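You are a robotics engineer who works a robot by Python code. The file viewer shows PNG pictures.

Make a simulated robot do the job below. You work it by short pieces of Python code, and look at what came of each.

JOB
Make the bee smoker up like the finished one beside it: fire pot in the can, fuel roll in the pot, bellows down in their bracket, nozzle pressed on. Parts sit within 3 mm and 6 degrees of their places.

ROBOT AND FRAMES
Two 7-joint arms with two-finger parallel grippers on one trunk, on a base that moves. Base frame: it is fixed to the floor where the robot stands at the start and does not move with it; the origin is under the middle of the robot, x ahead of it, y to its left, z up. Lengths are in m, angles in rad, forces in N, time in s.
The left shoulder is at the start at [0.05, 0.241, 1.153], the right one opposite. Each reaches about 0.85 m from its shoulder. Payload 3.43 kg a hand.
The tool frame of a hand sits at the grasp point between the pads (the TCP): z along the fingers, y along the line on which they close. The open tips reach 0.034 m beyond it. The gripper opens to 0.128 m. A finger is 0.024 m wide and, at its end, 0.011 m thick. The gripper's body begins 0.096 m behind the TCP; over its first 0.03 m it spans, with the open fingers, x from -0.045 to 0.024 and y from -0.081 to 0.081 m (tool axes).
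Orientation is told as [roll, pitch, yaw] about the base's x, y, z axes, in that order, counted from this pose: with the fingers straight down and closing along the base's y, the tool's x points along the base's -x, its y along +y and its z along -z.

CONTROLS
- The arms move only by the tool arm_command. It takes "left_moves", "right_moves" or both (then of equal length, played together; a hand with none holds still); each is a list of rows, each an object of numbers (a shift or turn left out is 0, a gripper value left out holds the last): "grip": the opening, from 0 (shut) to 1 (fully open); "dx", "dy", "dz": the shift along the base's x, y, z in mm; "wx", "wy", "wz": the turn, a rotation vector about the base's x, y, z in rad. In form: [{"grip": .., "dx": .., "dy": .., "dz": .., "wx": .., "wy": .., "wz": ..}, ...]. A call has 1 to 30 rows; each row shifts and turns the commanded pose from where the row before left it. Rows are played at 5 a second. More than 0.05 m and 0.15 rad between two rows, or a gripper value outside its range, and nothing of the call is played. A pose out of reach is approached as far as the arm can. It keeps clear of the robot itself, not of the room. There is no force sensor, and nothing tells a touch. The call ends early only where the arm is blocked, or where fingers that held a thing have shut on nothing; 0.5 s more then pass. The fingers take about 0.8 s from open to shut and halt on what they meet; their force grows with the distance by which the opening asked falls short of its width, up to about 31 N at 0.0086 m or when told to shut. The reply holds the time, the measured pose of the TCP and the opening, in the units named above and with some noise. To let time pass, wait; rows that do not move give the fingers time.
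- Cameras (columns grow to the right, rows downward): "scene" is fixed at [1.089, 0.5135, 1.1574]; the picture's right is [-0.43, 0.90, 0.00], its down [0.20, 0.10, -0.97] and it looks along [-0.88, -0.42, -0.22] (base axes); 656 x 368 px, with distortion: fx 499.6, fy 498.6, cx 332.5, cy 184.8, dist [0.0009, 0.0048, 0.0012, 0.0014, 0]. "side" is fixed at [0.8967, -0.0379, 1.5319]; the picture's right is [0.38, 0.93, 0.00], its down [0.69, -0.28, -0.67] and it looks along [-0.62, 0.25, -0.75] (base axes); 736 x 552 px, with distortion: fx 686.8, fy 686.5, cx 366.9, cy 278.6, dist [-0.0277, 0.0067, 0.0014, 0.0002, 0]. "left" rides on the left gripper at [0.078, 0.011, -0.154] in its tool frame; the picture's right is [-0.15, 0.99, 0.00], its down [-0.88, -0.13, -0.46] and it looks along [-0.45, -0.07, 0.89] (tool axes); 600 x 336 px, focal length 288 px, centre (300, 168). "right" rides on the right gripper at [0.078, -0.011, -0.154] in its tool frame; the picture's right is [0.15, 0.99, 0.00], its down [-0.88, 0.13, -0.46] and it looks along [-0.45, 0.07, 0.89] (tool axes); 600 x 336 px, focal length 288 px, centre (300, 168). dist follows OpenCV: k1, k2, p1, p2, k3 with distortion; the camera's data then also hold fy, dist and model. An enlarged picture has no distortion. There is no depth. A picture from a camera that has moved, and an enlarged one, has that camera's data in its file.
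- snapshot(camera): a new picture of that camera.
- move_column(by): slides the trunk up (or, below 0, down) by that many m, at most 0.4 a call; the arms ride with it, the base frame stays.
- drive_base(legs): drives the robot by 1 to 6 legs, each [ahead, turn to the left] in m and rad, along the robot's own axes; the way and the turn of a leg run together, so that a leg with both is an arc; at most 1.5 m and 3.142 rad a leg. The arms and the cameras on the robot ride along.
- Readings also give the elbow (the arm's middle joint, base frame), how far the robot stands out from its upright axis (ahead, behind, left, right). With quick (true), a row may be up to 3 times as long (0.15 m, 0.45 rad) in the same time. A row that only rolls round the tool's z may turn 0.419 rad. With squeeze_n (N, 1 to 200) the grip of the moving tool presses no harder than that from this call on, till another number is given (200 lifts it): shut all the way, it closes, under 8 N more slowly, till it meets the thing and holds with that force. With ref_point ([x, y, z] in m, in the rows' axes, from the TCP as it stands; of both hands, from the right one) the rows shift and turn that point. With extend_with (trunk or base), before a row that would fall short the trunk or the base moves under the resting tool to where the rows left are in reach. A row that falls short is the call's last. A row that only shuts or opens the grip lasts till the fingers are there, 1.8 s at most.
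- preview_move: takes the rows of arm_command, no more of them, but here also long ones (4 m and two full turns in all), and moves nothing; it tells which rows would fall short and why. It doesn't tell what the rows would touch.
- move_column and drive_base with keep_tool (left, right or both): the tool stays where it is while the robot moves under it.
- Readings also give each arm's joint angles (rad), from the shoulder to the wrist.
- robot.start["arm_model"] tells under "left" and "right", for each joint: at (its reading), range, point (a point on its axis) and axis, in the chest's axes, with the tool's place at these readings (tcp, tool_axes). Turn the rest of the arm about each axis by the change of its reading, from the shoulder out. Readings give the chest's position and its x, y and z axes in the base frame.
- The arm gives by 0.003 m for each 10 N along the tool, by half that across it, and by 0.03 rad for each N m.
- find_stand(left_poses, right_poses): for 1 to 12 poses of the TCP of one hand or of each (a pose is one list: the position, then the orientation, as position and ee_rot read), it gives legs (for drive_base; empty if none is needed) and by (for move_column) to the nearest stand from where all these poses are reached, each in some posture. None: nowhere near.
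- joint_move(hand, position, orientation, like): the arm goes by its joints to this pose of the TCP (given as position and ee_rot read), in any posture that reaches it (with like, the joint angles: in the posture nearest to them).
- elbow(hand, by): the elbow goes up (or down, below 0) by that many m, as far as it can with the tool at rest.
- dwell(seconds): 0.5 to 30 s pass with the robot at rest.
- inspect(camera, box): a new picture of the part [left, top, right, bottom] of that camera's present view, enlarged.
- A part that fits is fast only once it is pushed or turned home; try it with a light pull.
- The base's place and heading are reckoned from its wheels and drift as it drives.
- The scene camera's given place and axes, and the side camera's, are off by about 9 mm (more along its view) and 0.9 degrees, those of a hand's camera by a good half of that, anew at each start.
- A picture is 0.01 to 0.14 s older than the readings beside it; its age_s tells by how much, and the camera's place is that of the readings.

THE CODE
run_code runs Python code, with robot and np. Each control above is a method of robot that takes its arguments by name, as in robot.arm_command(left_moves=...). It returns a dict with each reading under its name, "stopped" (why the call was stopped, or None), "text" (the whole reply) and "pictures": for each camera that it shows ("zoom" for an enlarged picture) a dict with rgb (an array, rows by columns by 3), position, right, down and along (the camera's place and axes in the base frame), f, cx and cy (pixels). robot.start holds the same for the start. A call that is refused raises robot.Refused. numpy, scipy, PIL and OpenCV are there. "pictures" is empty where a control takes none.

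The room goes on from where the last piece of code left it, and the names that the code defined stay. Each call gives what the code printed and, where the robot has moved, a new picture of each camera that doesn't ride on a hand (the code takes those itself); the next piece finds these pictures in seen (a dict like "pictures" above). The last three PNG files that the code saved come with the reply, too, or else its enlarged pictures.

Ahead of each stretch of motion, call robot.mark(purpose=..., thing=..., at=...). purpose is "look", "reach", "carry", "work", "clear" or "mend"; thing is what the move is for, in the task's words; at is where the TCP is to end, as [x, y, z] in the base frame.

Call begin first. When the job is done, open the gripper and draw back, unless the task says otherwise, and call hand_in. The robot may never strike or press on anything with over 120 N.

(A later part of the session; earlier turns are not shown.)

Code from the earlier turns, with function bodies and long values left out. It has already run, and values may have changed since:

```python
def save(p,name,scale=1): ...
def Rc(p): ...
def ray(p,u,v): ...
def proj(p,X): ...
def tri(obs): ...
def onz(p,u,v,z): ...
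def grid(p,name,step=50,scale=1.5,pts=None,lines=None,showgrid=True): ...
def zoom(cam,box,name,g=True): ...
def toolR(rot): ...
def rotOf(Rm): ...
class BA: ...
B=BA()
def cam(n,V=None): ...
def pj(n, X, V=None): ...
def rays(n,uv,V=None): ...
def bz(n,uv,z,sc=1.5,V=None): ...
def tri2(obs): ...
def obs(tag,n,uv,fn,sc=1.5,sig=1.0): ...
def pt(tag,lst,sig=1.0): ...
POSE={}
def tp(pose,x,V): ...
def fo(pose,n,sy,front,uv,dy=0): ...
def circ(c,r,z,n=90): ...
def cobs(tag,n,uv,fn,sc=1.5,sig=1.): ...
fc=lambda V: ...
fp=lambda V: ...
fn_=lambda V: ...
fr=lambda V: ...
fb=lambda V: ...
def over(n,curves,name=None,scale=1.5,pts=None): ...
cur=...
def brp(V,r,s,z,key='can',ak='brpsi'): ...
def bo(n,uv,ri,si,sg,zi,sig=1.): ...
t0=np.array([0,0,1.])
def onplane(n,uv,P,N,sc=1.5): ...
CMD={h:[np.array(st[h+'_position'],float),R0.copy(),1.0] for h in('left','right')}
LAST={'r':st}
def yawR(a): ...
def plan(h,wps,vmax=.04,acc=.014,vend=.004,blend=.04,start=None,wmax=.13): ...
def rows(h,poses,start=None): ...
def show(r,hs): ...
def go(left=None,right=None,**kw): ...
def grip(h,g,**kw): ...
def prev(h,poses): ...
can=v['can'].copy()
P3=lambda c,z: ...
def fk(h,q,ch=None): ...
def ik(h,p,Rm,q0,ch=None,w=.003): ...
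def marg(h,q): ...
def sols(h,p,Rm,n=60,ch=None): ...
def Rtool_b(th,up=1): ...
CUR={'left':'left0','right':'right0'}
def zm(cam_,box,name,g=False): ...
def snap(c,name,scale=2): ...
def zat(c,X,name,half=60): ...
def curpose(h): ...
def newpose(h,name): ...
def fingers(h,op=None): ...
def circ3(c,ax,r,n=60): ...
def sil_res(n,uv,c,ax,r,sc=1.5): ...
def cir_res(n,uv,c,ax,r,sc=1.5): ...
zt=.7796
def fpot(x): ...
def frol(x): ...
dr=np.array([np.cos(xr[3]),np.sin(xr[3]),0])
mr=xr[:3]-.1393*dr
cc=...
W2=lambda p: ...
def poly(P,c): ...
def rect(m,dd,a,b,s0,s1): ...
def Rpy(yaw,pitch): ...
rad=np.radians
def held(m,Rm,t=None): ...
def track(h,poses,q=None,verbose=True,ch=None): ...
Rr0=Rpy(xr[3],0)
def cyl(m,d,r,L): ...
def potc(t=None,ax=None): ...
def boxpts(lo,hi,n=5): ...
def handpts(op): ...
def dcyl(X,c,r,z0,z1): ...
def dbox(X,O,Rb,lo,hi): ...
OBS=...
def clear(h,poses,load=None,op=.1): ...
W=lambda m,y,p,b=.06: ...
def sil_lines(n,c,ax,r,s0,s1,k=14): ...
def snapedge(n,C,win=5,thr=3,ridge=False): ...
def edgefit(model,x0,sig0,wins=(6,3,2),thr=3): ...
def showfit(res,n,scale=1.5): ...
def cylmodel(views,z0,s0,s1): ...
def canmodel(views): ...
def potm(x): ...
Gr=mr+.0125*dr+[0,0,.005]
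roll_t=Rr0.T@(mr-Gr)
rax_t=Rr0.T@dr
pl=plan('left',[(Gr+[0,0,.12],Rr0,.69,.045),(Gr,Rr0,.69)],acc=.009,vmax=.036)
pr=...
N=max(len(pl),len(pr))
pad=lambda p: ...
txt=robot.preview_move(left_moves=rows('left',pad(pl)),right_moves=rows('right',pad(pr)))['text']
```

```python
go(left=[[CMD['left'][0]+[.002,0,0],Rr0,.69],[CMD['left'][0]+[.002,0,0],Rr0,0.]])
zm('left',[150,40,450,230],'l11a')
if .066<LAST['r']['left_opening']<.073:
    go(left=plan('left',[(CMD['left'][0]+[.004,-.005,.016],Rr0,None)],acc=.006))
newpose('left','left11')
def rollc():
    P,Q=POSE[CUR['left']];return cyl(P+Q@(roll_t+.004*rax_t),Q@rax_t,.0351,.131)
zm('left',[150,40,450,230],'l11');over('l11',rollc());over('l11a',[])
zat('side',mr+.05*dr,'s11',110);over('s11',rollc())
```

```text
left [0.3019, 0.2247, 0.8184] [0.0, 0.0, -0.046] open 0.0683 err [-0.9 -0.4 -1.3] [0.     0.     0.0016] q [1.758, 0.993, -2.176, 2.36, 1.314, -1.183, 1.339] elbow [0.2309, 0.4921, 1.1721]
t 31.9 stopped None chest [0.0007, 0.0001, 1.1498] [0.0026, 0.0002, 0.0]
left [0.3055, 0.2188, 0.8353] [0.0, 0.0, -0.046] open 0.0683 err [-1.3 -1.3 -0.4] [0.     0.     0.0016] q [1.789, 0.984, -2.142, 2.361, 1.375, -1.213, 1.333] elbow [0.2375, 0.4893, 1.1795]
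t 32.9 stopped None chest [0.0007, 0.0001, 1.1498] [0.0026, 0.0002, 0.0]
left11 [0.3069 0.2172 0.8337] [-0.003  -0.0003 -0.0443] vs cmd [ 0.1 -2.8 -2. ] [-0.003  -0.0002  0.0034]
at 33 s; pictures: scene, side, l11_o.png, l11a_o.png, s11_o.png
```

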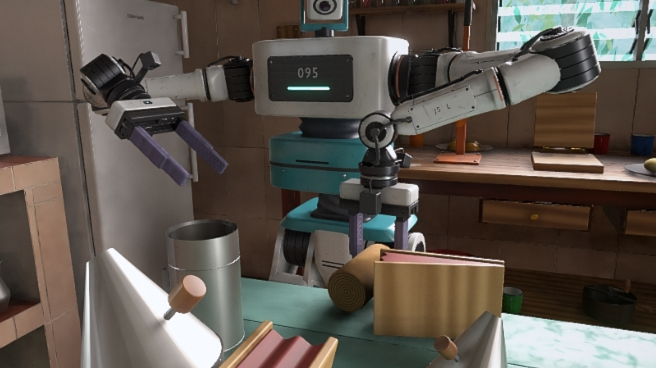

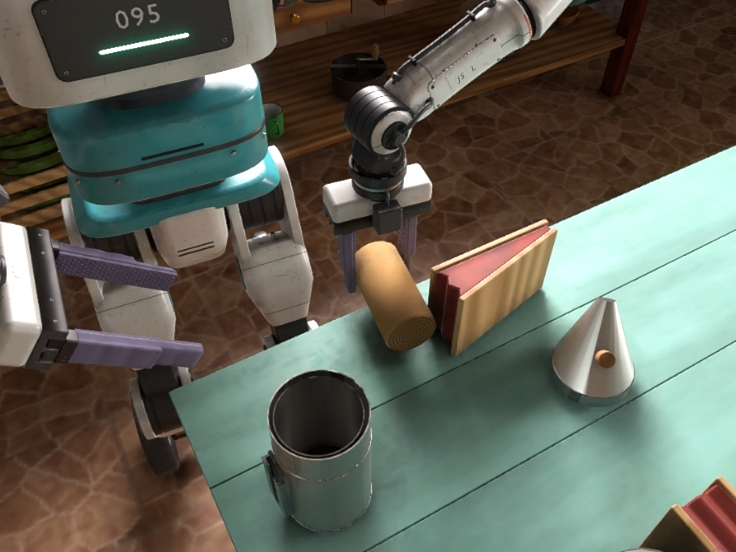

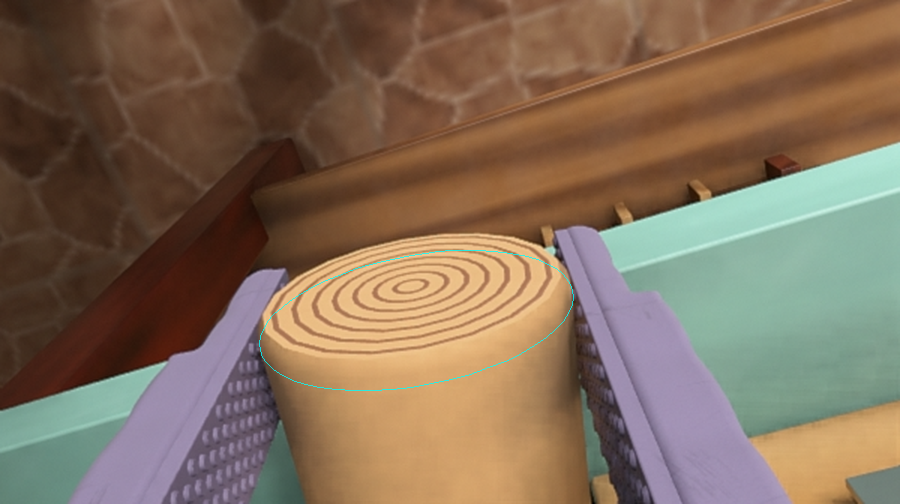

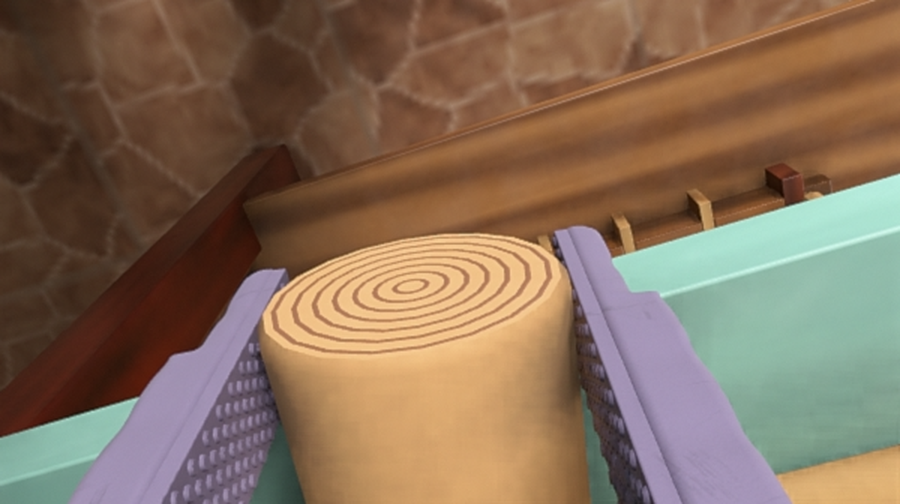

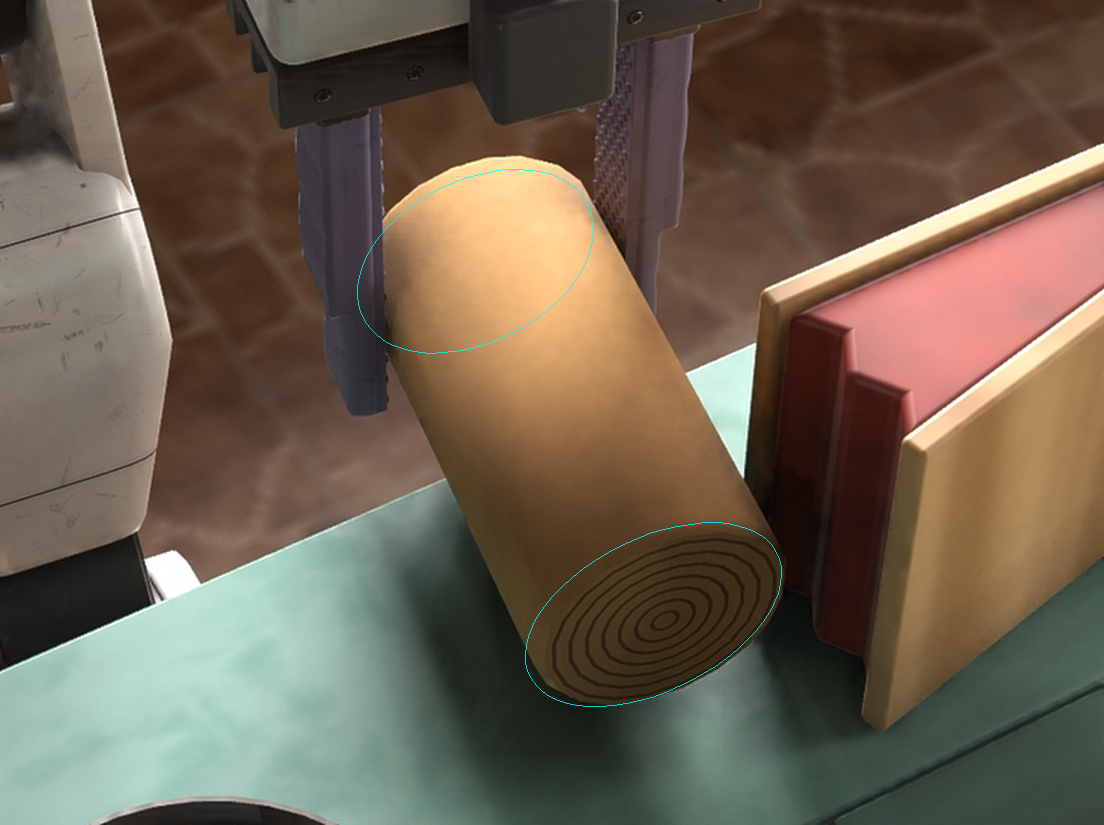

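```python
del OBS['roll']
roll_t=np.array([.0137,0,.004])
rollpts=np.vstack([circ3(roll_t+rax_t*s,rax_t,.0351,24) for s in np.linspace(0,.1393,10)])
W=lambda m,y,p,b=.06:(held(m,Rpy(rad(y),rad(p)),roll_t),Rpy(rad(y),rad(p)),None,b)
cen=np.array([.5626,.0490])
Rr1=Rpy(rad(105),rad(90))
pl=plan('left',[W([.305,.205,.95],0,4),W([.43,.14,1.11],50,55,.08),W(P3(cen,1.105),105,90)],vmax=.034,acc=.008,wmax=.14)
print(len(pl));clear('left',pl,rollpts,.07);track('left',pl)
txt=robot.preview_move(left_moves=rows('left',pl))['text'];print(txt)
d=min(OBS['can'](rollpts@Q.T+p) for p,Q,g in pl);d2=min(OBS['bel'](rollpts@Q.T+p) for p,Q,g in pl)
if 'every row' in txt and d>.015 and d2>.003:
    robot.mark(purpose='carry',thing='fuel roll',at=[float(x) for x in held(P3(cen,.977),Rr1,roll_t)])
    go(left=pl)
    newpose('left','left12')
    zm('left',[150,40,450,230],'l12');over('l12',rollc()+cur[:1])
    zat('side',P3(can,1.04),'s12',150);zat('scene',P3(can,1.03),'c12',130)
    x12,res=edgefit(cylmodel(['s12','c12'],.965,.01,.11),[cen[0],cen[1],0,0,.0351],np.array([.005,.005,.03,.03,.001]),wins=(10,4,2))
    showfit(res,'s12');showfit(res,'c12')
```

```text
24
hand table [27, 40, 61, 90, 121, 149, 167, 183, 200, 217, 235, 254, 269, 281, 288, 290, 290, 291, 289, 280, 273, 269, 266, 265]
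hand bel [52, 52, 51, 50, 49, 56, 67, 80, 96, 114, 134, 155, 175, 194, 210, 210, 204, 199, 194, 184, 173, 164, 158, 156]
load table [22, 34, 53, 80, 107, 128, 136, 142, 149, 156, 164, 174, 182, 187, 189, 188, 186, 185, 184, 184, 184, 185, 186, 186]
load can [134, 132, 129, 125, 119, 113, 108, 105, 103, 102, 100, 98, 93, 84, 71, 54, 35, 20, 15, 15, 16, 16, 17, 17]
load bel [5, 6, 7, 10, 23, 37, 42, 46, 51, 58, 68, 79, 90, 101, 111, 120, 130, 144, 160, 178, 194, 207, 215, 217]
0 [0.307 0.219 0.841] [ 1.8   0.99 -2.14  2.36  1.39 -1.22  1.32] e 0.0 elb [0.23 0.49 1.18] wr [0.31 0.22 1.08]
3 [0.314 0.211 0.904] [ 1.93  0.98 -2.02  2.34  1.66 -1.34  1.28] e 0.0 elb [0.23 0.49 1.21] wr [0.32 0.21 1.14]
6 [0.346 0.192 0.986] [ 2.    0.9  -1.89  2.02  2.1  -1.5   1.23] e 0.0 elb [0.24 0.47 1.23] wr [0.4  0.22 1.21]
9 [0.386 0.173 1.036] [ 1.95  0.8  -1.85  1.64  2.41 -1.63  1.27] e 0.0 elb [0.26 0.45 1.23] wr [0.49 0.25 1.23]
12 [0.426 0.153 1.083] [ 1.88  0.73 -1.82  1.33  2.67 -1.7   1.42] e 0.0 elb [0.28 0.43 1.22] wr [0.55 0.29 1.23]
15 [0.472 0.122 1.098] [ 1.73  0.77 -1.68  1.28  2.8  -1.5   1.57] e 0.0 elb [0.28 0.44 1.19] wr [0.56 0.32 1.2 ]
18 [0.518 0.087 1.095] [ 1.49  0.85 -1.48  1.43  2.83 -1.08  1.65] e 0.0 elb [0.27 0.46 1.14] wr [0.53 0.32 1.14]
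21 [0.554 0.058 1.092] [ 1.23  0.85 -1.24  1.56  2.79 -0.7   1.69] e 0.0 elb [0.26 0.46 1.09] wr [0.51 0.29 1.1 ]
23 [0.562 0.053 1.091] [ 1.14  0.82 -1.14  1.59  2.71 -0.63  1.75] e 0.0 elb [0.26 0.46 1.07] wr [0.5  0.28 1.09]
every row is in reach
at 33 s; pictures: scene, side
```

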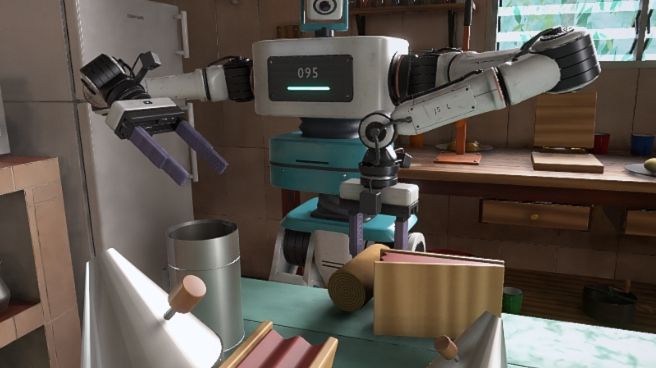

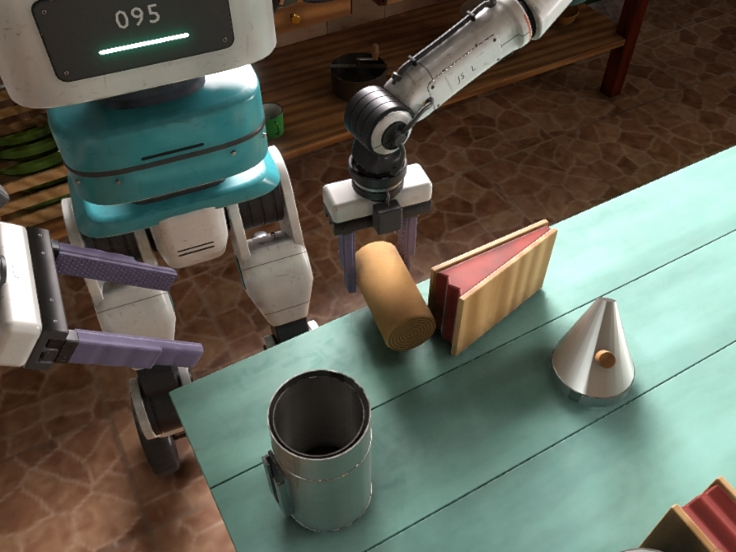

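```python
pl=plan('left',[W([.305,.20,.95],0,4),W([.43,.14,1.125],45,58,.08),W(P3(cen,1.106),105,90)],vmax=.034,acc=.008,wmax=.14)
txt=robot.preview_move(left_moves=rows('left',pl))['text'];print(len(pl),txt)
d=min(OBS['can'](rollpts@Q.T+p) for p,Q,g in pl);d2=min(OBS['bel'](rollpts@Q.T+p) for p,Q,g in pl);print(d,d2)
if 'every row' in txt and d>.015 and d2>.003:
    robot.mark(purpose='carry',thing='fuel roll',at=[float(x) for x in held(P3(cen,.977),Rr1,roll_t)])
    go(left=pl)
    newpose('left','left12')
    zm('left',[150,40,450,230],'l12');over('l12',rollc()+cur[:1])
    zat('side',P3(can,1.04),'s12',150);zat('scene',P3(can,1.03),'c12',130)
    x12,res=edgefit(cylmodel(['s12','c12'],.965,.01,.11),[cen[0],cen[1],0,0,.0351],np.array([.005,.005,.03,.03,.001]),wins=(10,4,2))
    showfit(res,'s12');showfit(res,'c12')
```

```text
24 every row is in reach
0.018000000000000016 0.00554183835835646
left [0.5614, 0.0509, 1.0913] [-2.288, 1.571, -0.455] open 0.0683 err [-0.2 -2.  -1. ] [0.0001 0.0002 0.0004] q [1.037, 0.78, -0.988, 1.588, 2.532, -0.668, 1.868] elbow [0.2548, 0.4465, 1.0449]
t 38.1 stopped None chest [-0.0002, -0.0003, 1.1526] [0.0026, 0.0002, 0.0]
left12 [0.5627 0.0503 1.0917] [ 3.126   1.5694 -1.3237] vs cmd [ 1.1 -2.6 -0.6] [-0.0014 -0.0004  0.0009]
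edges 74 median res 0.23 x [562.   47.    4.9   0.7  34.9] sd [0.3 0.1 5.1 2.7 0.1]
at 38 s; pictures: scene, side, l12_o.png, s12_f.png, c12_f.png
```

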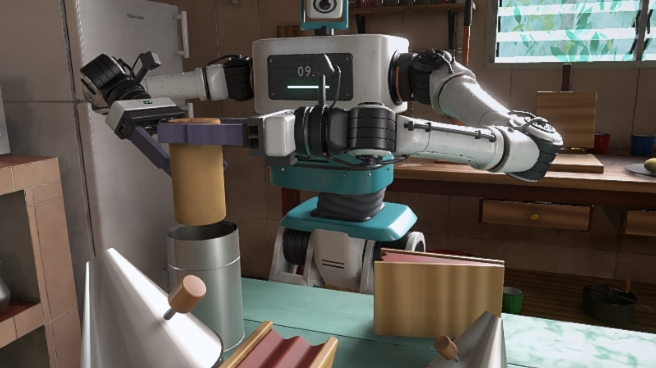

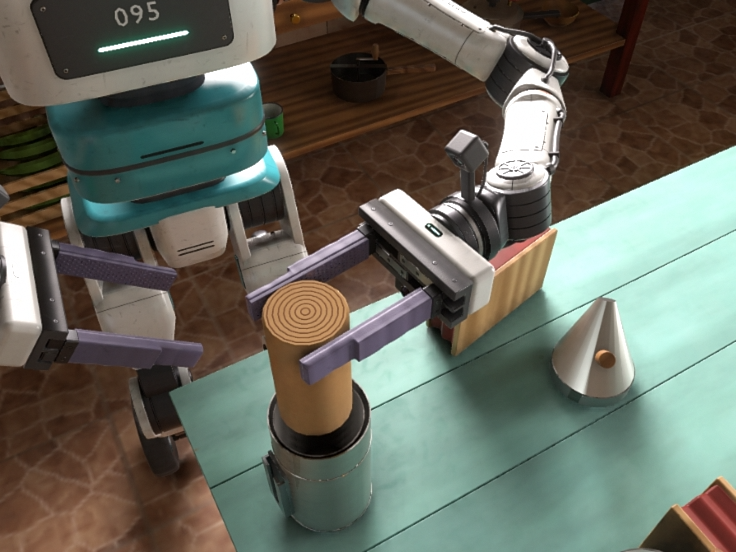

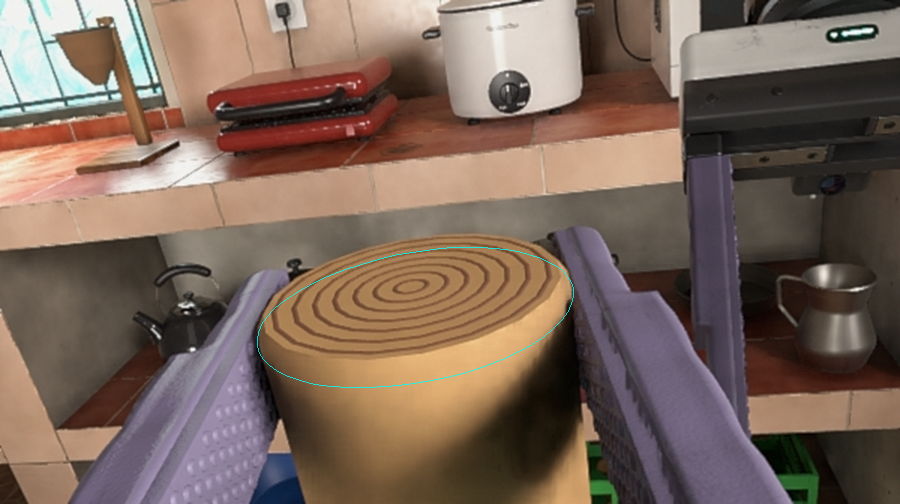

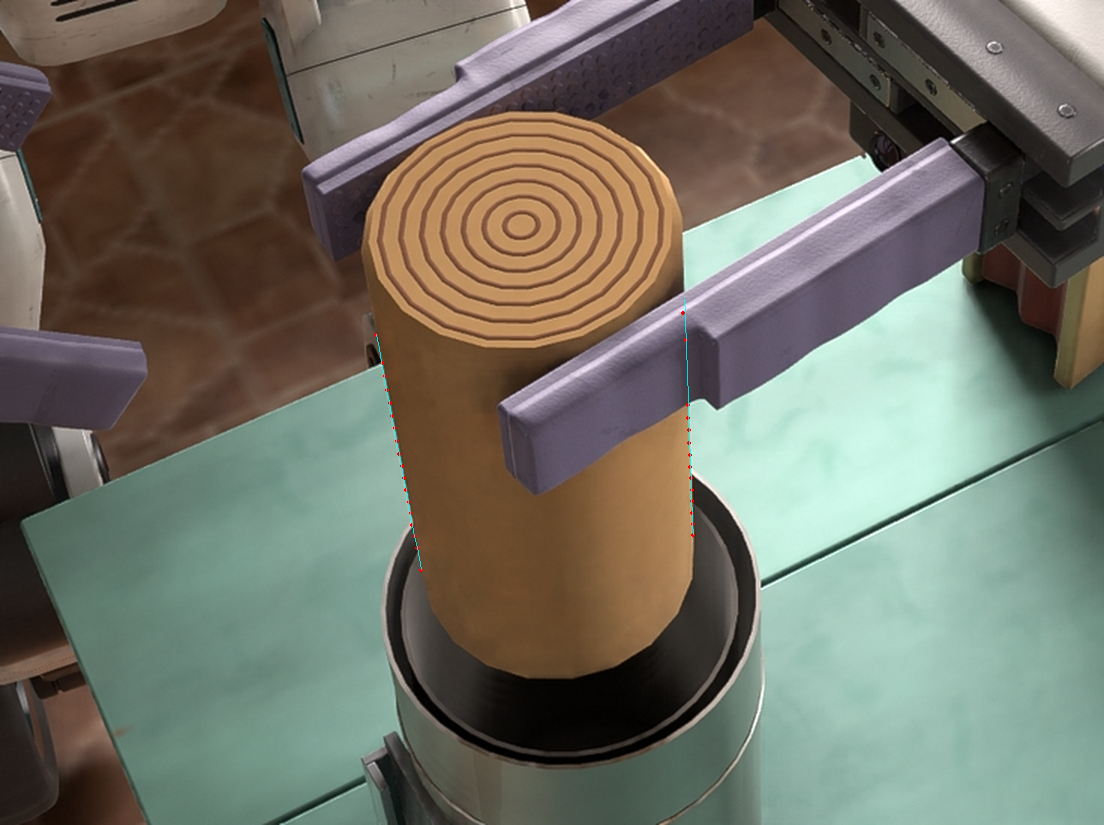

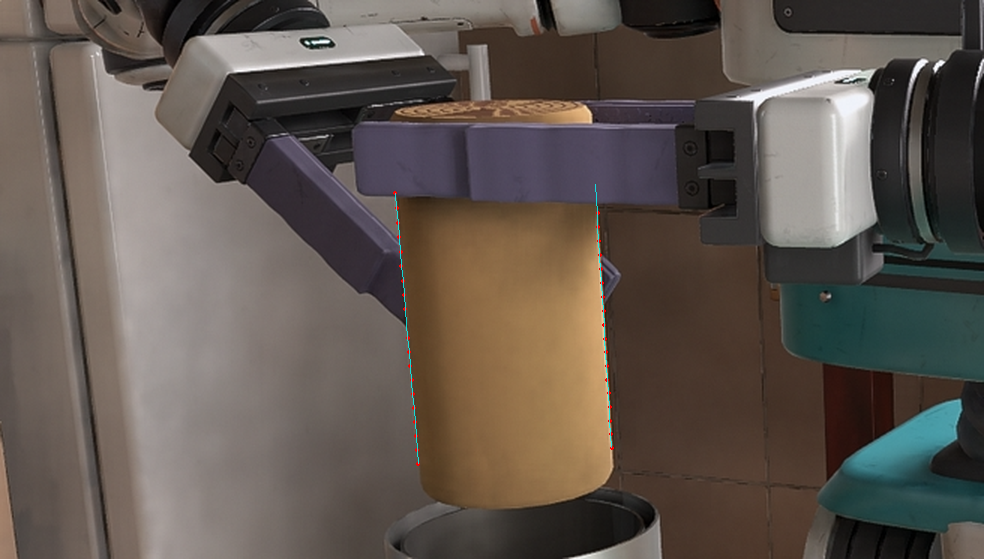

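```python
import warnings;warnings.filterwarnings('ignore')
t=CMD['left'][0]+[.0003,.0012,0];t[2]=.964
pl=plan('left',[(t,None,None)],vmax=.022,acc=.007,vend=.002)
track('left',pl)
go(left=pl)
newpose('left','left13')
zat('side',P3(can,.96),'s13',100);zat('scene',P3(can,.96),'c13',70);zm('left',[150,60,450,250],'l13');zat('right',P3(can,.96),'r13',100)
cs=[circ(can,.049,.9487),circ(cen,.0349,.9735),circ(cen,.002,.9775)]
for n in('s13','c13','r13'): over(n,cs)
```

```text
0 [0.562 0.053 1.087] [ 1.02  0.78 -0.98  1.59  2.53 -0.67  1.86] e 0.0 elb [0.25 0.45 1.04] wr [0.5  0.28 1.09]
3 [0.562 0.053 1.035] [ 0.9   0.74 -0.94  1.53  2.54 -0.7   1.73] e 0.0 elb [0.25 0.44 1.01] wr [0.5  0.28 1.03]
6 [0.562 0.054 0.975] [ 0.78  0.68 -0.9   1.43  2.54 -0.76  1.58] e 0.0 elb [0.24 0.42 0.98] wr [0.5  0.28 0.97]
8 [0.562 0.054 0.964] [ 0.76  0.66 -0.89  1.41  2.53 -0.78  1.56] e 0.0 elb [0.23 0.42 0.98] wr [0.5  0.28 0.96]
left [0.5596, 0.0546, 0.9652] [-1.674, 1.571, 0.158] open 0.0683 err [-2.3  0.5  1.2] [-0.      0.0002 -0.0006] q [0.716, 0.639, -0.815, 1.419, 2.447, -0.801, 1.611] elbow [0.2296, 0.4117, 0.9693]
t 40.2 stopped None chest [0.0014, 0.0005, 1.153] [0.0026, 0.0002, 0.0]
left13 [0.5606 0.0533 0.9628] [-0.0733  1.5701  1.7593] vs cmd [-1.2 -0.8 -1.2] [0.0007 0.0001 0.    ]
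at 40 s; pictures: scene, side, s13_o.png, c13_o.png, r13_o.png
```

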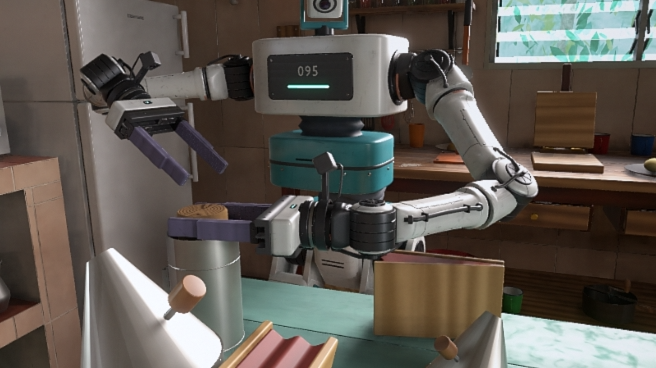

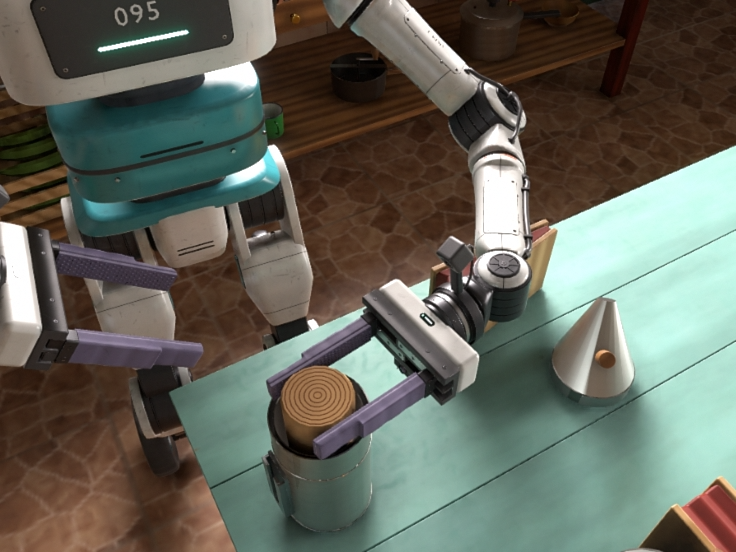

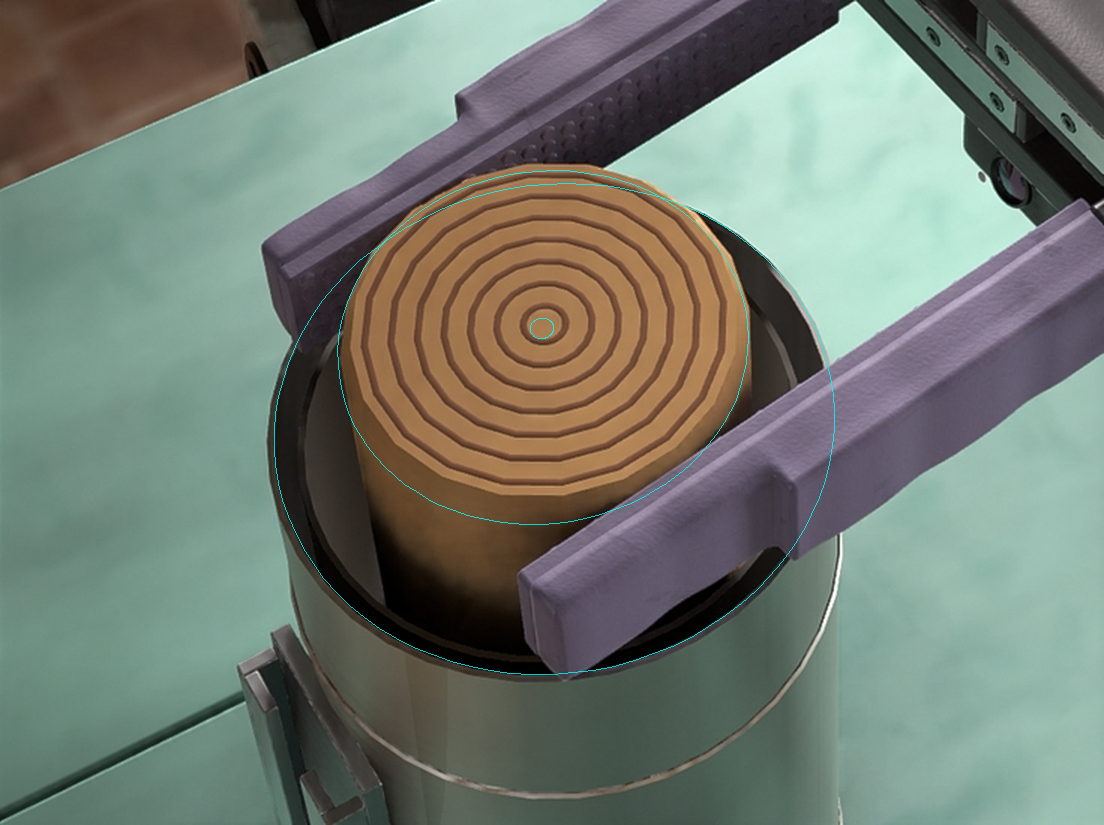

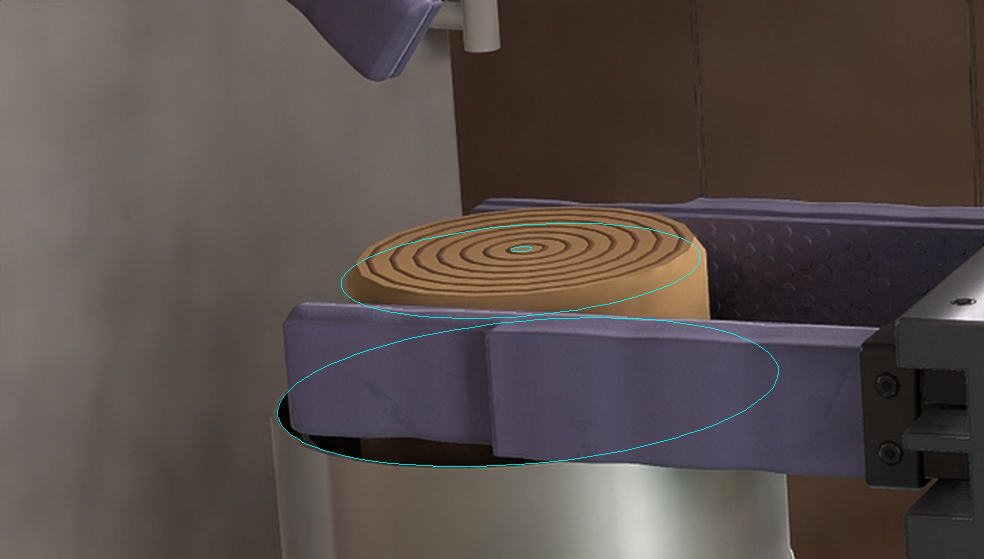

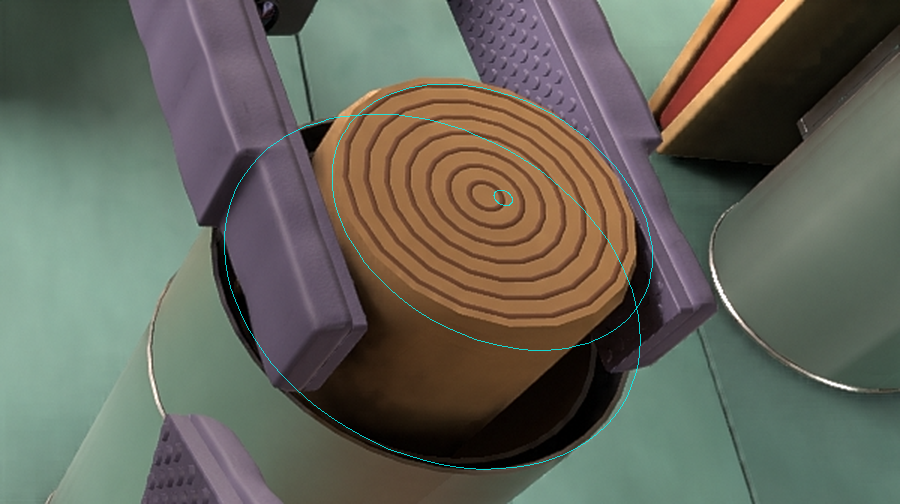

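```python
print(tri2([('s13',(546,324),1.5),('c13',(527,248),1.5)]))
t=CMD['left'][0]+[.0003,-.0008,0]
robot.mark(purpose='clear',thing='fuel roll',at=[float(x) for x in t])
go(left=[[t,Rr1,0.],[t,Rr1,.64]])
zat('side',P3(can,.96),'s14',100);zat('scene',P3(can,.96),'c14',70);zm('left',[150,60,450,250],'l14');zat('right',P3(can,.96),'r14',100)
cs=[circ(can,.049,.9487),circ(cen,.002,.940)]
for n in('s14','l14','r14'): over(n,cs)
```

```text
(array([0.5621, 0.0499, 0.9777]), [0.1, 0.1])
left [0.5612, 0.0534, 0.9655] [-1.428, 1.569, 0.404] open 0.0821 err [-1.   0.1  1.5] [ 0.0007 -0.0017 -0.0006] q [0.719, 0.635, -0.817, 1.415, 2.445, -0.801, 1.613] elbow [0.2285, 0.4142, 0.9676]
t 40.9 stopped None chest [0.0013, 0.0005, 1.153] [0.0026, 0.0002, 0.0]
at 41 s; pictures: scene, side, s14_o.png, l14_o.png, r14_o.png
```

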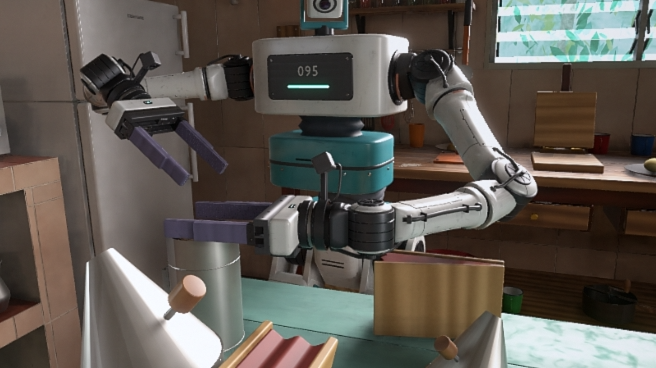

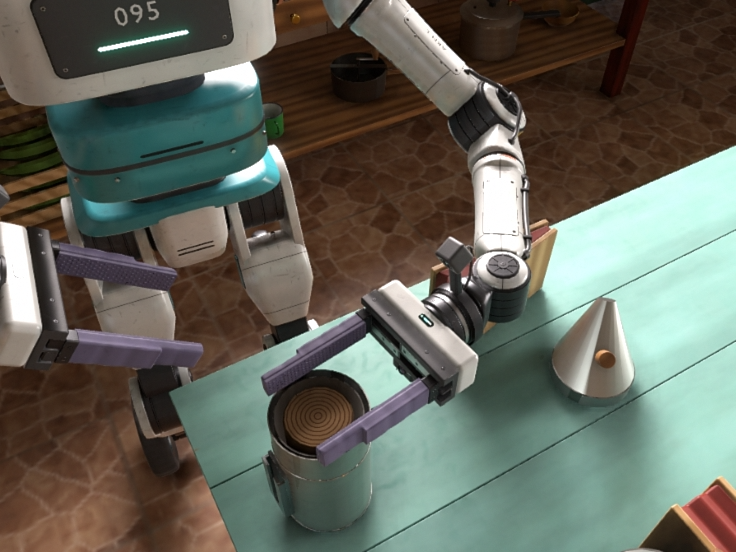

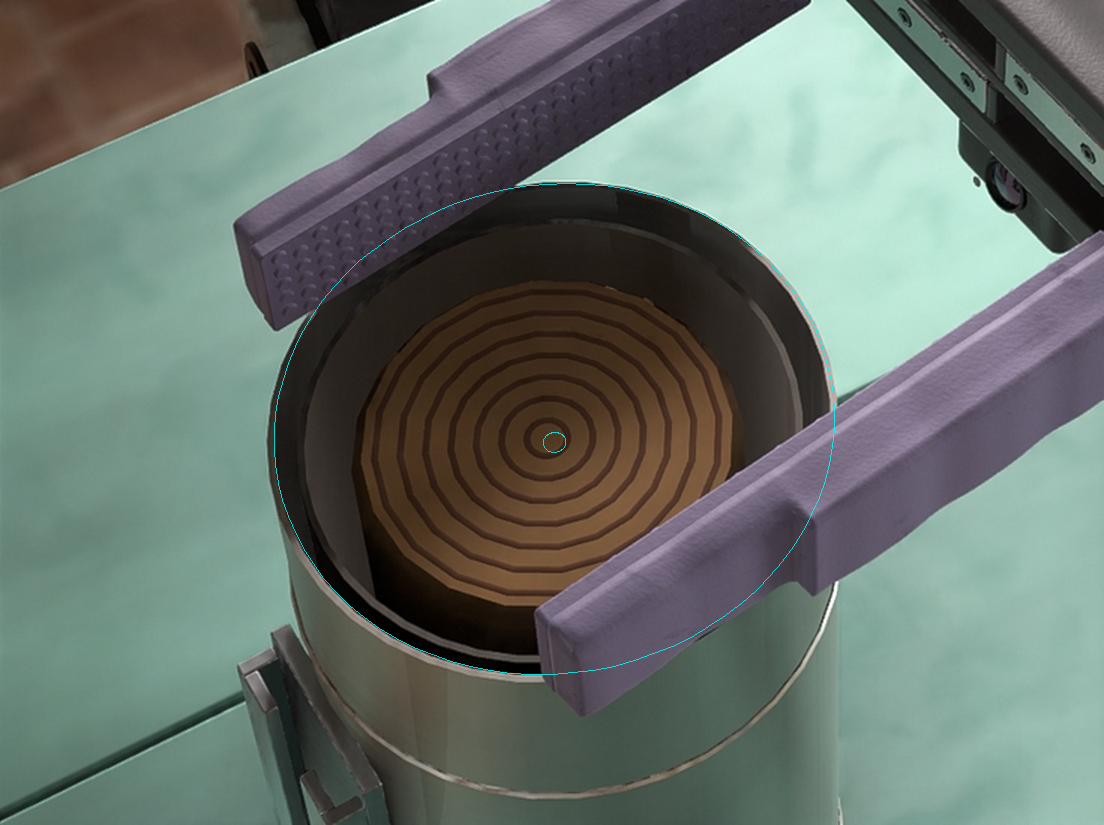

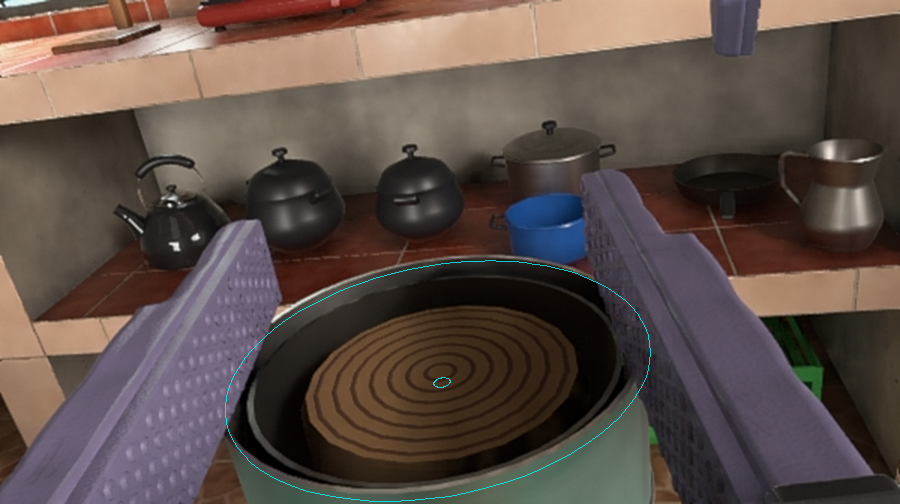

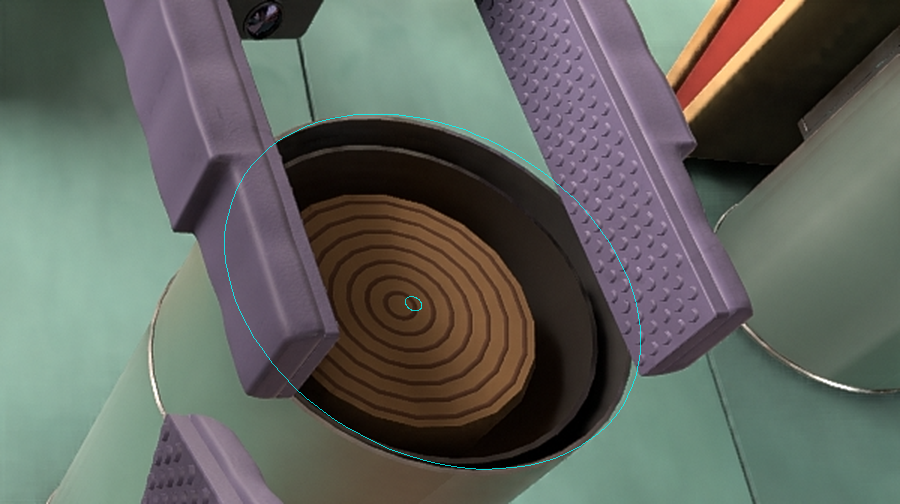

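```python
B.add('left13',np.zeros(6),[.003]*3+[.003]*3);B.add('right10',np.zeros(6),[.003]*3+[.003]*3)
def withpose(names,model):
    def m(x):
        for i,k in enumerate(names): B.v[k][:3]=x[3*i:3*i+3]
        return model(x[3*len(names):])
    return m
cobs('can','r14',[(213,245),(250,350),(380,448),(470,467),(580,438),(480,133),(370,115),(545,175)],fc)
cobs('can','l14',[(470,256),(330,288),(570,268),(400,500),(520,472),(600,425),(270,475)],fc)
B.add('pot2',[.5626,.049,.944]);f2=lambda V:np.r_[V['pot2'],.0436]
cobs('pot2','r14',[(365,148),(470,169),(560,243),(594,335),(550,432),(290,163)],f2)
cobs('pot2','l14',[(249,400),(290,465),(400,484),(540,445),(616,352)],f2)
cobs('pot2','s14',[(560,221),(700,258),(770,325),(799,410),(420,622),(530,659),(306,470)],f2)
B.add('roll2',[.5626,.049,.94])
for n,uv in[('s14',(548,440)),('r14',(398,305)),('l14',(440,373))]: obs('roll2',n,uv,lambda V:V['roll2'])
use=[k for k in B.res if k.endswith('14')]
B.solve(['left13','right10','pot2','roll2'],use);B.report(['left13','right10','can','pot2','roll2'])
```

```text
left13 [-1.2 -0.3 -1.2  4.   0.8 -0. ] +- [0.3 0.6 0.5 3.5 2.8 3. ]
right10 [ 2.1 -1.1  1.7 -0.2  0.4 -0.3] +- [0.6 0.7 1.  2.8 2.8 3. ]
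can [562.9  49.1 948.7  49. ] +- [0.7 0.8 1.  0.2]
pot2 [563.2  48.5 945.5] +- [0.2 0.1 0.2]
roll2 [561.8  47.9 940.5] +- [0.2 0.2 0.3]
  res B3@s_bel [-1.2  2.5]
  res pot@r_can [0.5 1.4 2.3]
  res noz@s_noz 1.7
  res br15-18@s_br [ 2. -1.]
  res can@l1z 2.0
  res can@r14 2.6
  res pot2@r14 1.6
  res pot2@s14 2.1
at 41 s; pictures: none, as the robot has not moved
```

```python
def armcyl(h,q,ch=None):
    P,Q,pts,ax=fk(h,q,ch);w=pts[5];z=Q[:,2];f=w-pts[4];f/=np.linalg.norm(f)
    return [circ3(w+s*ax[5],ax[5],.034,24) for s in(-.036,0,.036)]+[circ3(w+s*z,z,.035,24) for s in(.05,.08)]+[circ3(w-s*f,f,.034,24) for s in(.05,.1,.15,.2)]
r=LAST['r']
zm('scene',[240,150,460,280],'cw');over('cw',armcyl('left',r['left_joint angles'],r['chest position']))
zm('side',[380,190,600,380],'sw');over('sw',armcyl('left',r['left_joint angles'],r['chest position'])+[cc[-1],cc[-1]-[0,0,.1153]])
snap('right','r15',0);over('r15',[cc[-1],cc[-1]-[0,0,.1153]],scale=2)
```

```text
at 41 s; pictures: cw_o.png, sw_o.png, r15_o.png
```

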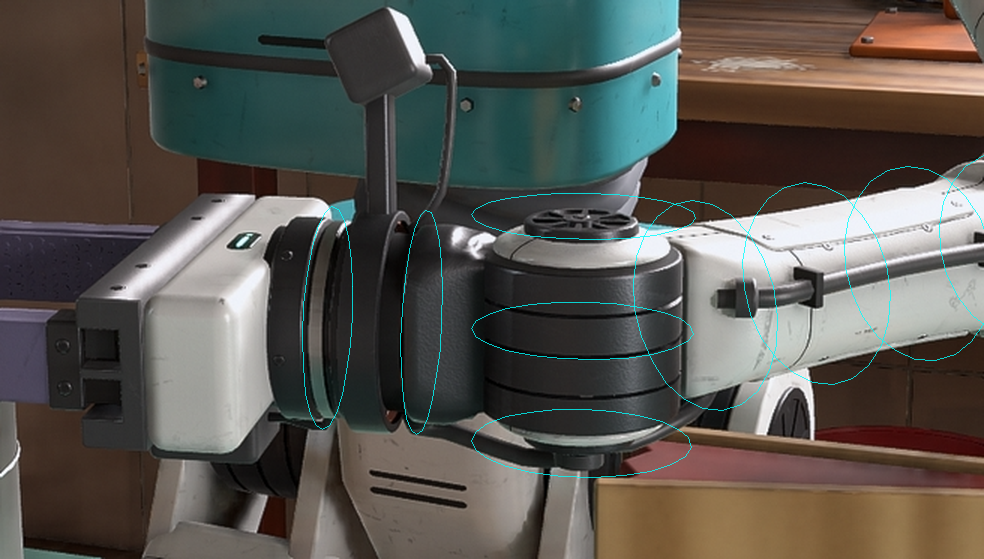

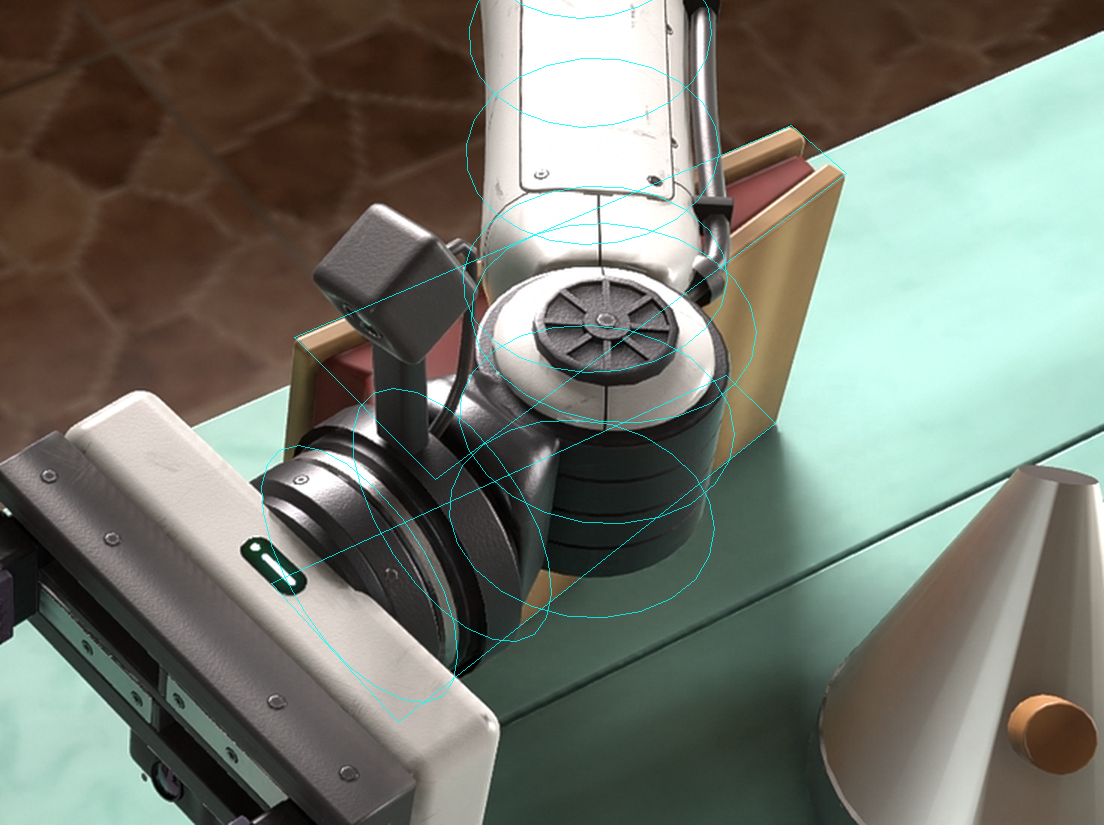

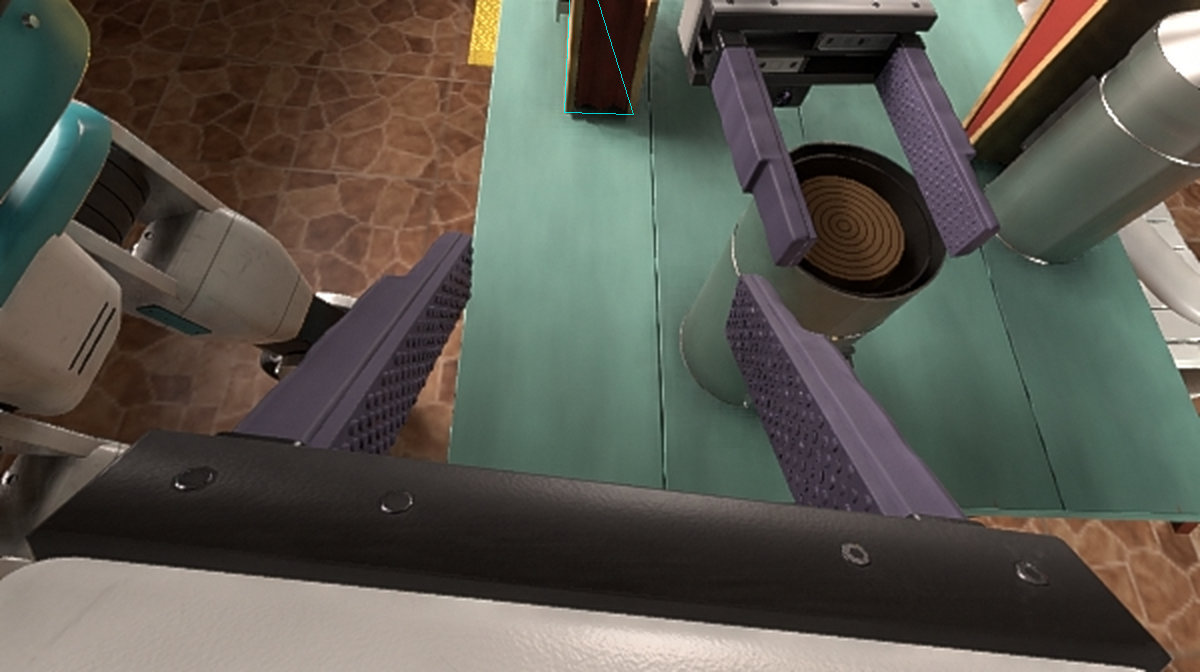

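```python
from scipy.spatial import cKDTree
v=B.v
a0=v['B2']-v['B1'];a0[2]=0;a0/=np.linalg.norm(a0);n0=np.cross(t0,a0);O0=v['B1'].copy();O0[2]=(v['B1'][2]+zt)/2;Rb0=np.c_[a0,n0,t0]
can=v['can'].copy();noz=v['noz'].copy()
Rt=Rtool_b(rad(90),1);pb=np.array([.004,-.0322,.008]);Gb=O0+Rb0@pb;Rg=Rb0@Rt;print(Gb,rotOf(Rg))
Rn0=Rpy(rad(-33.1),0)
pl=plan('left',[([.56,.08,1.03],Rpy(rad(100),rad(82)),.7,.04),([.545,.27,1.04],Rpy(rad(45),rad(25)),.9,.08),(P3(noz,1.0),Rn0,1.)],acc=.01,wmax=.14)
pr=plan('right',[([.415,.14,.94],Rpy(rad(-86),rad(80)),.72,.08),(Gb-.035*a0+[-.003,0,.012],Rpy(rad(-85),rad(89)),.7,.03),(Gb,Rg,.68)],acc=.008,vmax=.034)
pr=[CMD['right']]*8+pr
N=max(len(pl),len(pr));print(len(pl),len(pr))
def armtrack(h,poses):
    q=np.array(LAST['r'][h+'_joint angles']);out=[]
    for ps in poses:
        q=track(h,[ps],q,False);out.append(np.vstack(armcyl(h,q)+[handpts(ps[2]*.128)@ps[1].T+ps[0]]))
    return out
AL,AR=armtrack('left',pad(pl)),armtrack('right',pad(pr))
print('mutual',[int(1000*cKDTree(a).query(b)[0].min()) for a,b in zip(AL,AR)])
for nm,A in(('L',AL),('R',AR)):
    for k,f in OBS.items():
        d=[int(1000*f(a)) for a in A]
        if min(d)<60: print(nm,k,d)
track('left',pl);track('right',pr)
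print(robot.preview_move(left_moves=rows('left',pad(pl)),right_moves=rows('right',pad(pr)))['text'])
```

```text
[0.42218843 0.26375129 0.84527303] [1.45361263 1.57079633 0.        ]
26 24
mutual [55, 54, 63, 85, 107, 131, 154, 179, 189, 191, 187, 178, 166, 153, 139, 127, 118, 113, 114, 120, 124, 124, 123, 123, 123, 123]
L can [9, 23, 44, 60, 59, 61, 69, 74, 82, 92, 99, 107, 116, 125, 135, 144, 155, 168, 179, 192, 206, 221, 235, 245, 252, 254]
L bel [38, 56, 82, 113, 134, 149, 156, 146, 130, 116, 109, 109, 112, 114, 115, 114, 114, 116, 121, 115, 107, 99, 93, 88, 86, 85]
L noz [54, 74, 111, 148, 165, 178, 182, 185, 189, 184, 167, 149, 133, 120, 111, 104, 100, 95, 92, 89, 86, 84, 82, 81, 81, 81]
R table [209, 209, 209, 209, 209, 209, 209, 209, 208, 204, 197, 189, 179, 170, 160, 148, 126, 103, 78, 52, 33, 24, 20, 19, 19, 19]
R can [78, 78, 78, 78, 78, 78, 78, 78, 74, 64, 50, 35, 28, 27, 27, 20, 12, 10, 6, 6, 15, 26, 23, 21, 21, 21]
R bel [313, 313, 313, 313, 313, 313, 313, 313, 308, 295, 275, 248, 217, 186, 155, 123, 91, 62, 36, 12, 1, 0, -1, -1, -1, -1]
0 [0.562 0.056 0.97 ] [ 0.74  0.65 -0.82  1.42  2.44 -0.81  1.64] e 0.0 elb [0.23 0.42 0.97] wr [0.5  0.28 0.97]
3 [0.559 0.091 1.029] [ 1.    0.75 -0.91  1.4   2.36 -1.02  1.85] e 0.0 elb [0.26 0.44 1.04] wr [0.53 0.32 1.07]
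6 [0.555 0.147 1.034] [ 1.26  0.7  -1.    1.12  2.25 -1.49  1.73] e 0.0 elb [0.29 0.43 1.09] wr [0.58 0.36 1.14]
9 [0.55  0.204 1.037] [ 1.48  0.6  -1.13  0.86  2.07 -1.84  1.49] e 0.0 elb [0.32 0.4  1.14] wr [0.61 0.36 1.2 ]
12 [0.546 0.26  1.038] [ 1.65  0.54 -1.34  0.74  1.89 -2.01  1.15] e 0.0 elb [0.33 0.38 1.18] wr [0.62 0.35 1.25]
15 [0.545 0.308 1.03 ] [ 1.73  0.58 -1.52  0.79  1.83 -1.98  0.72] e 0.0 elb [0.32 0.4  1.2 ] wr [0.61 0.35 1.25]
18 [0.544 0.35  1.018] [ 1.77  0.69 -1.62  0.93  1.79 -1.89  0.32] e 0.0 elb [0.3  0.42 1.2 ] wr [0.59 0.37 1.25]
21 [0.544 0.392 1.007] [ 1.8   0.82 -1.68  1.08  1.72 -1.77 -0.07] e 0.0 elb [0.27 0.45 1.2 ] wr [0.56 0.4  1.24]
24 [0.544 0.418 1.   ] [ 1.81  0.91 -1.7   1.16  1.69 -1.69 -0.31] e 0.0 elb [0.25 0.47 1.2 ] wr [0.54 0.42 1.24]
25 [0.544 0.419 1.   ] [ 1.82  0.91 -1.71  1.17  1.69 -1.68 -0.33] e 0.0 elb [0.25 0.47 1.2 ] wr [0.54 0.42 1.24]
0 [ 0.44 -0.07  1.02] [ 1.38  0.93 -1.29  1.86 -1.02  1.05 -0.82] e 0.0 elb [ 0.25 -0.48  1.12] wr [ 0.45 -0.26  1.17]
3 [ 0.44 -0.07  1.02] [ 1.38  0.93 -1.29  1.86 -1.02  1.05 -0.82] e 0.0 elb [ 0.25 -0.48  1.12] wr [ 0.45 -0.26  1.17]
6 [ 0.44 -0.07  1.02] [ 1.38  0.93 -1.29  1.86 -1.02  1.05 -0.82] e 0.0 elb [ 0.25 -0.48  1.12] wr [ 0.45 -0.26  1.17]
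9 [ 0.438 -0.053  1.014] [ 1.35  0.9  -1.29  1.87 -1.03  0.99 -0.83] e 0.0 elb [ 0.25 -0.47  1.11] wr [ 0.45 -0.24  1.15]
12 [0.429 0.021 0.985] [ 1.2   0.76 -1.3   1.85 -1.05  0.77 -0.89] e 0.0 elb [ 0.27 -0.44  1.07] wr [ 0.44 -0.19  1.09]
15 [0.42  0.109 0.949] [ 0.98  0.52 -1.28  1.72 -1.03  0.6  -1.1 ] e 0.0 elb [ 0.28 -0.38  1.  ] wr [ 0.43 -0.12  1.01]
18 [0.419 0.188 0.895] [ 0.75  0.22 -1.17  1.39 -0.94  0.65 -1.47] e 0.0 elb [ 0.26 -0.29  0.93] wr [ 0.44 -0.05  0.92]
21 [0.423 0.25  0.85 ] [ 0.68 -0.07 -1.07  0.95 -0.86  0.82 -1.79] e 0.0 elb [ 0.25 -0.2   0.92] wr [0.45 0.01 0.85]
23 [0.422 0.264 0.845] [ 0.69 -0.13 -1.06  0.85 -0.85  0.85 -1.85] e 0.0 elb [ 0.25 -0.18  0.92] wr [0.45 0.03 0.85]
every row is in reach
at 41 s; pictures: scene, side
```

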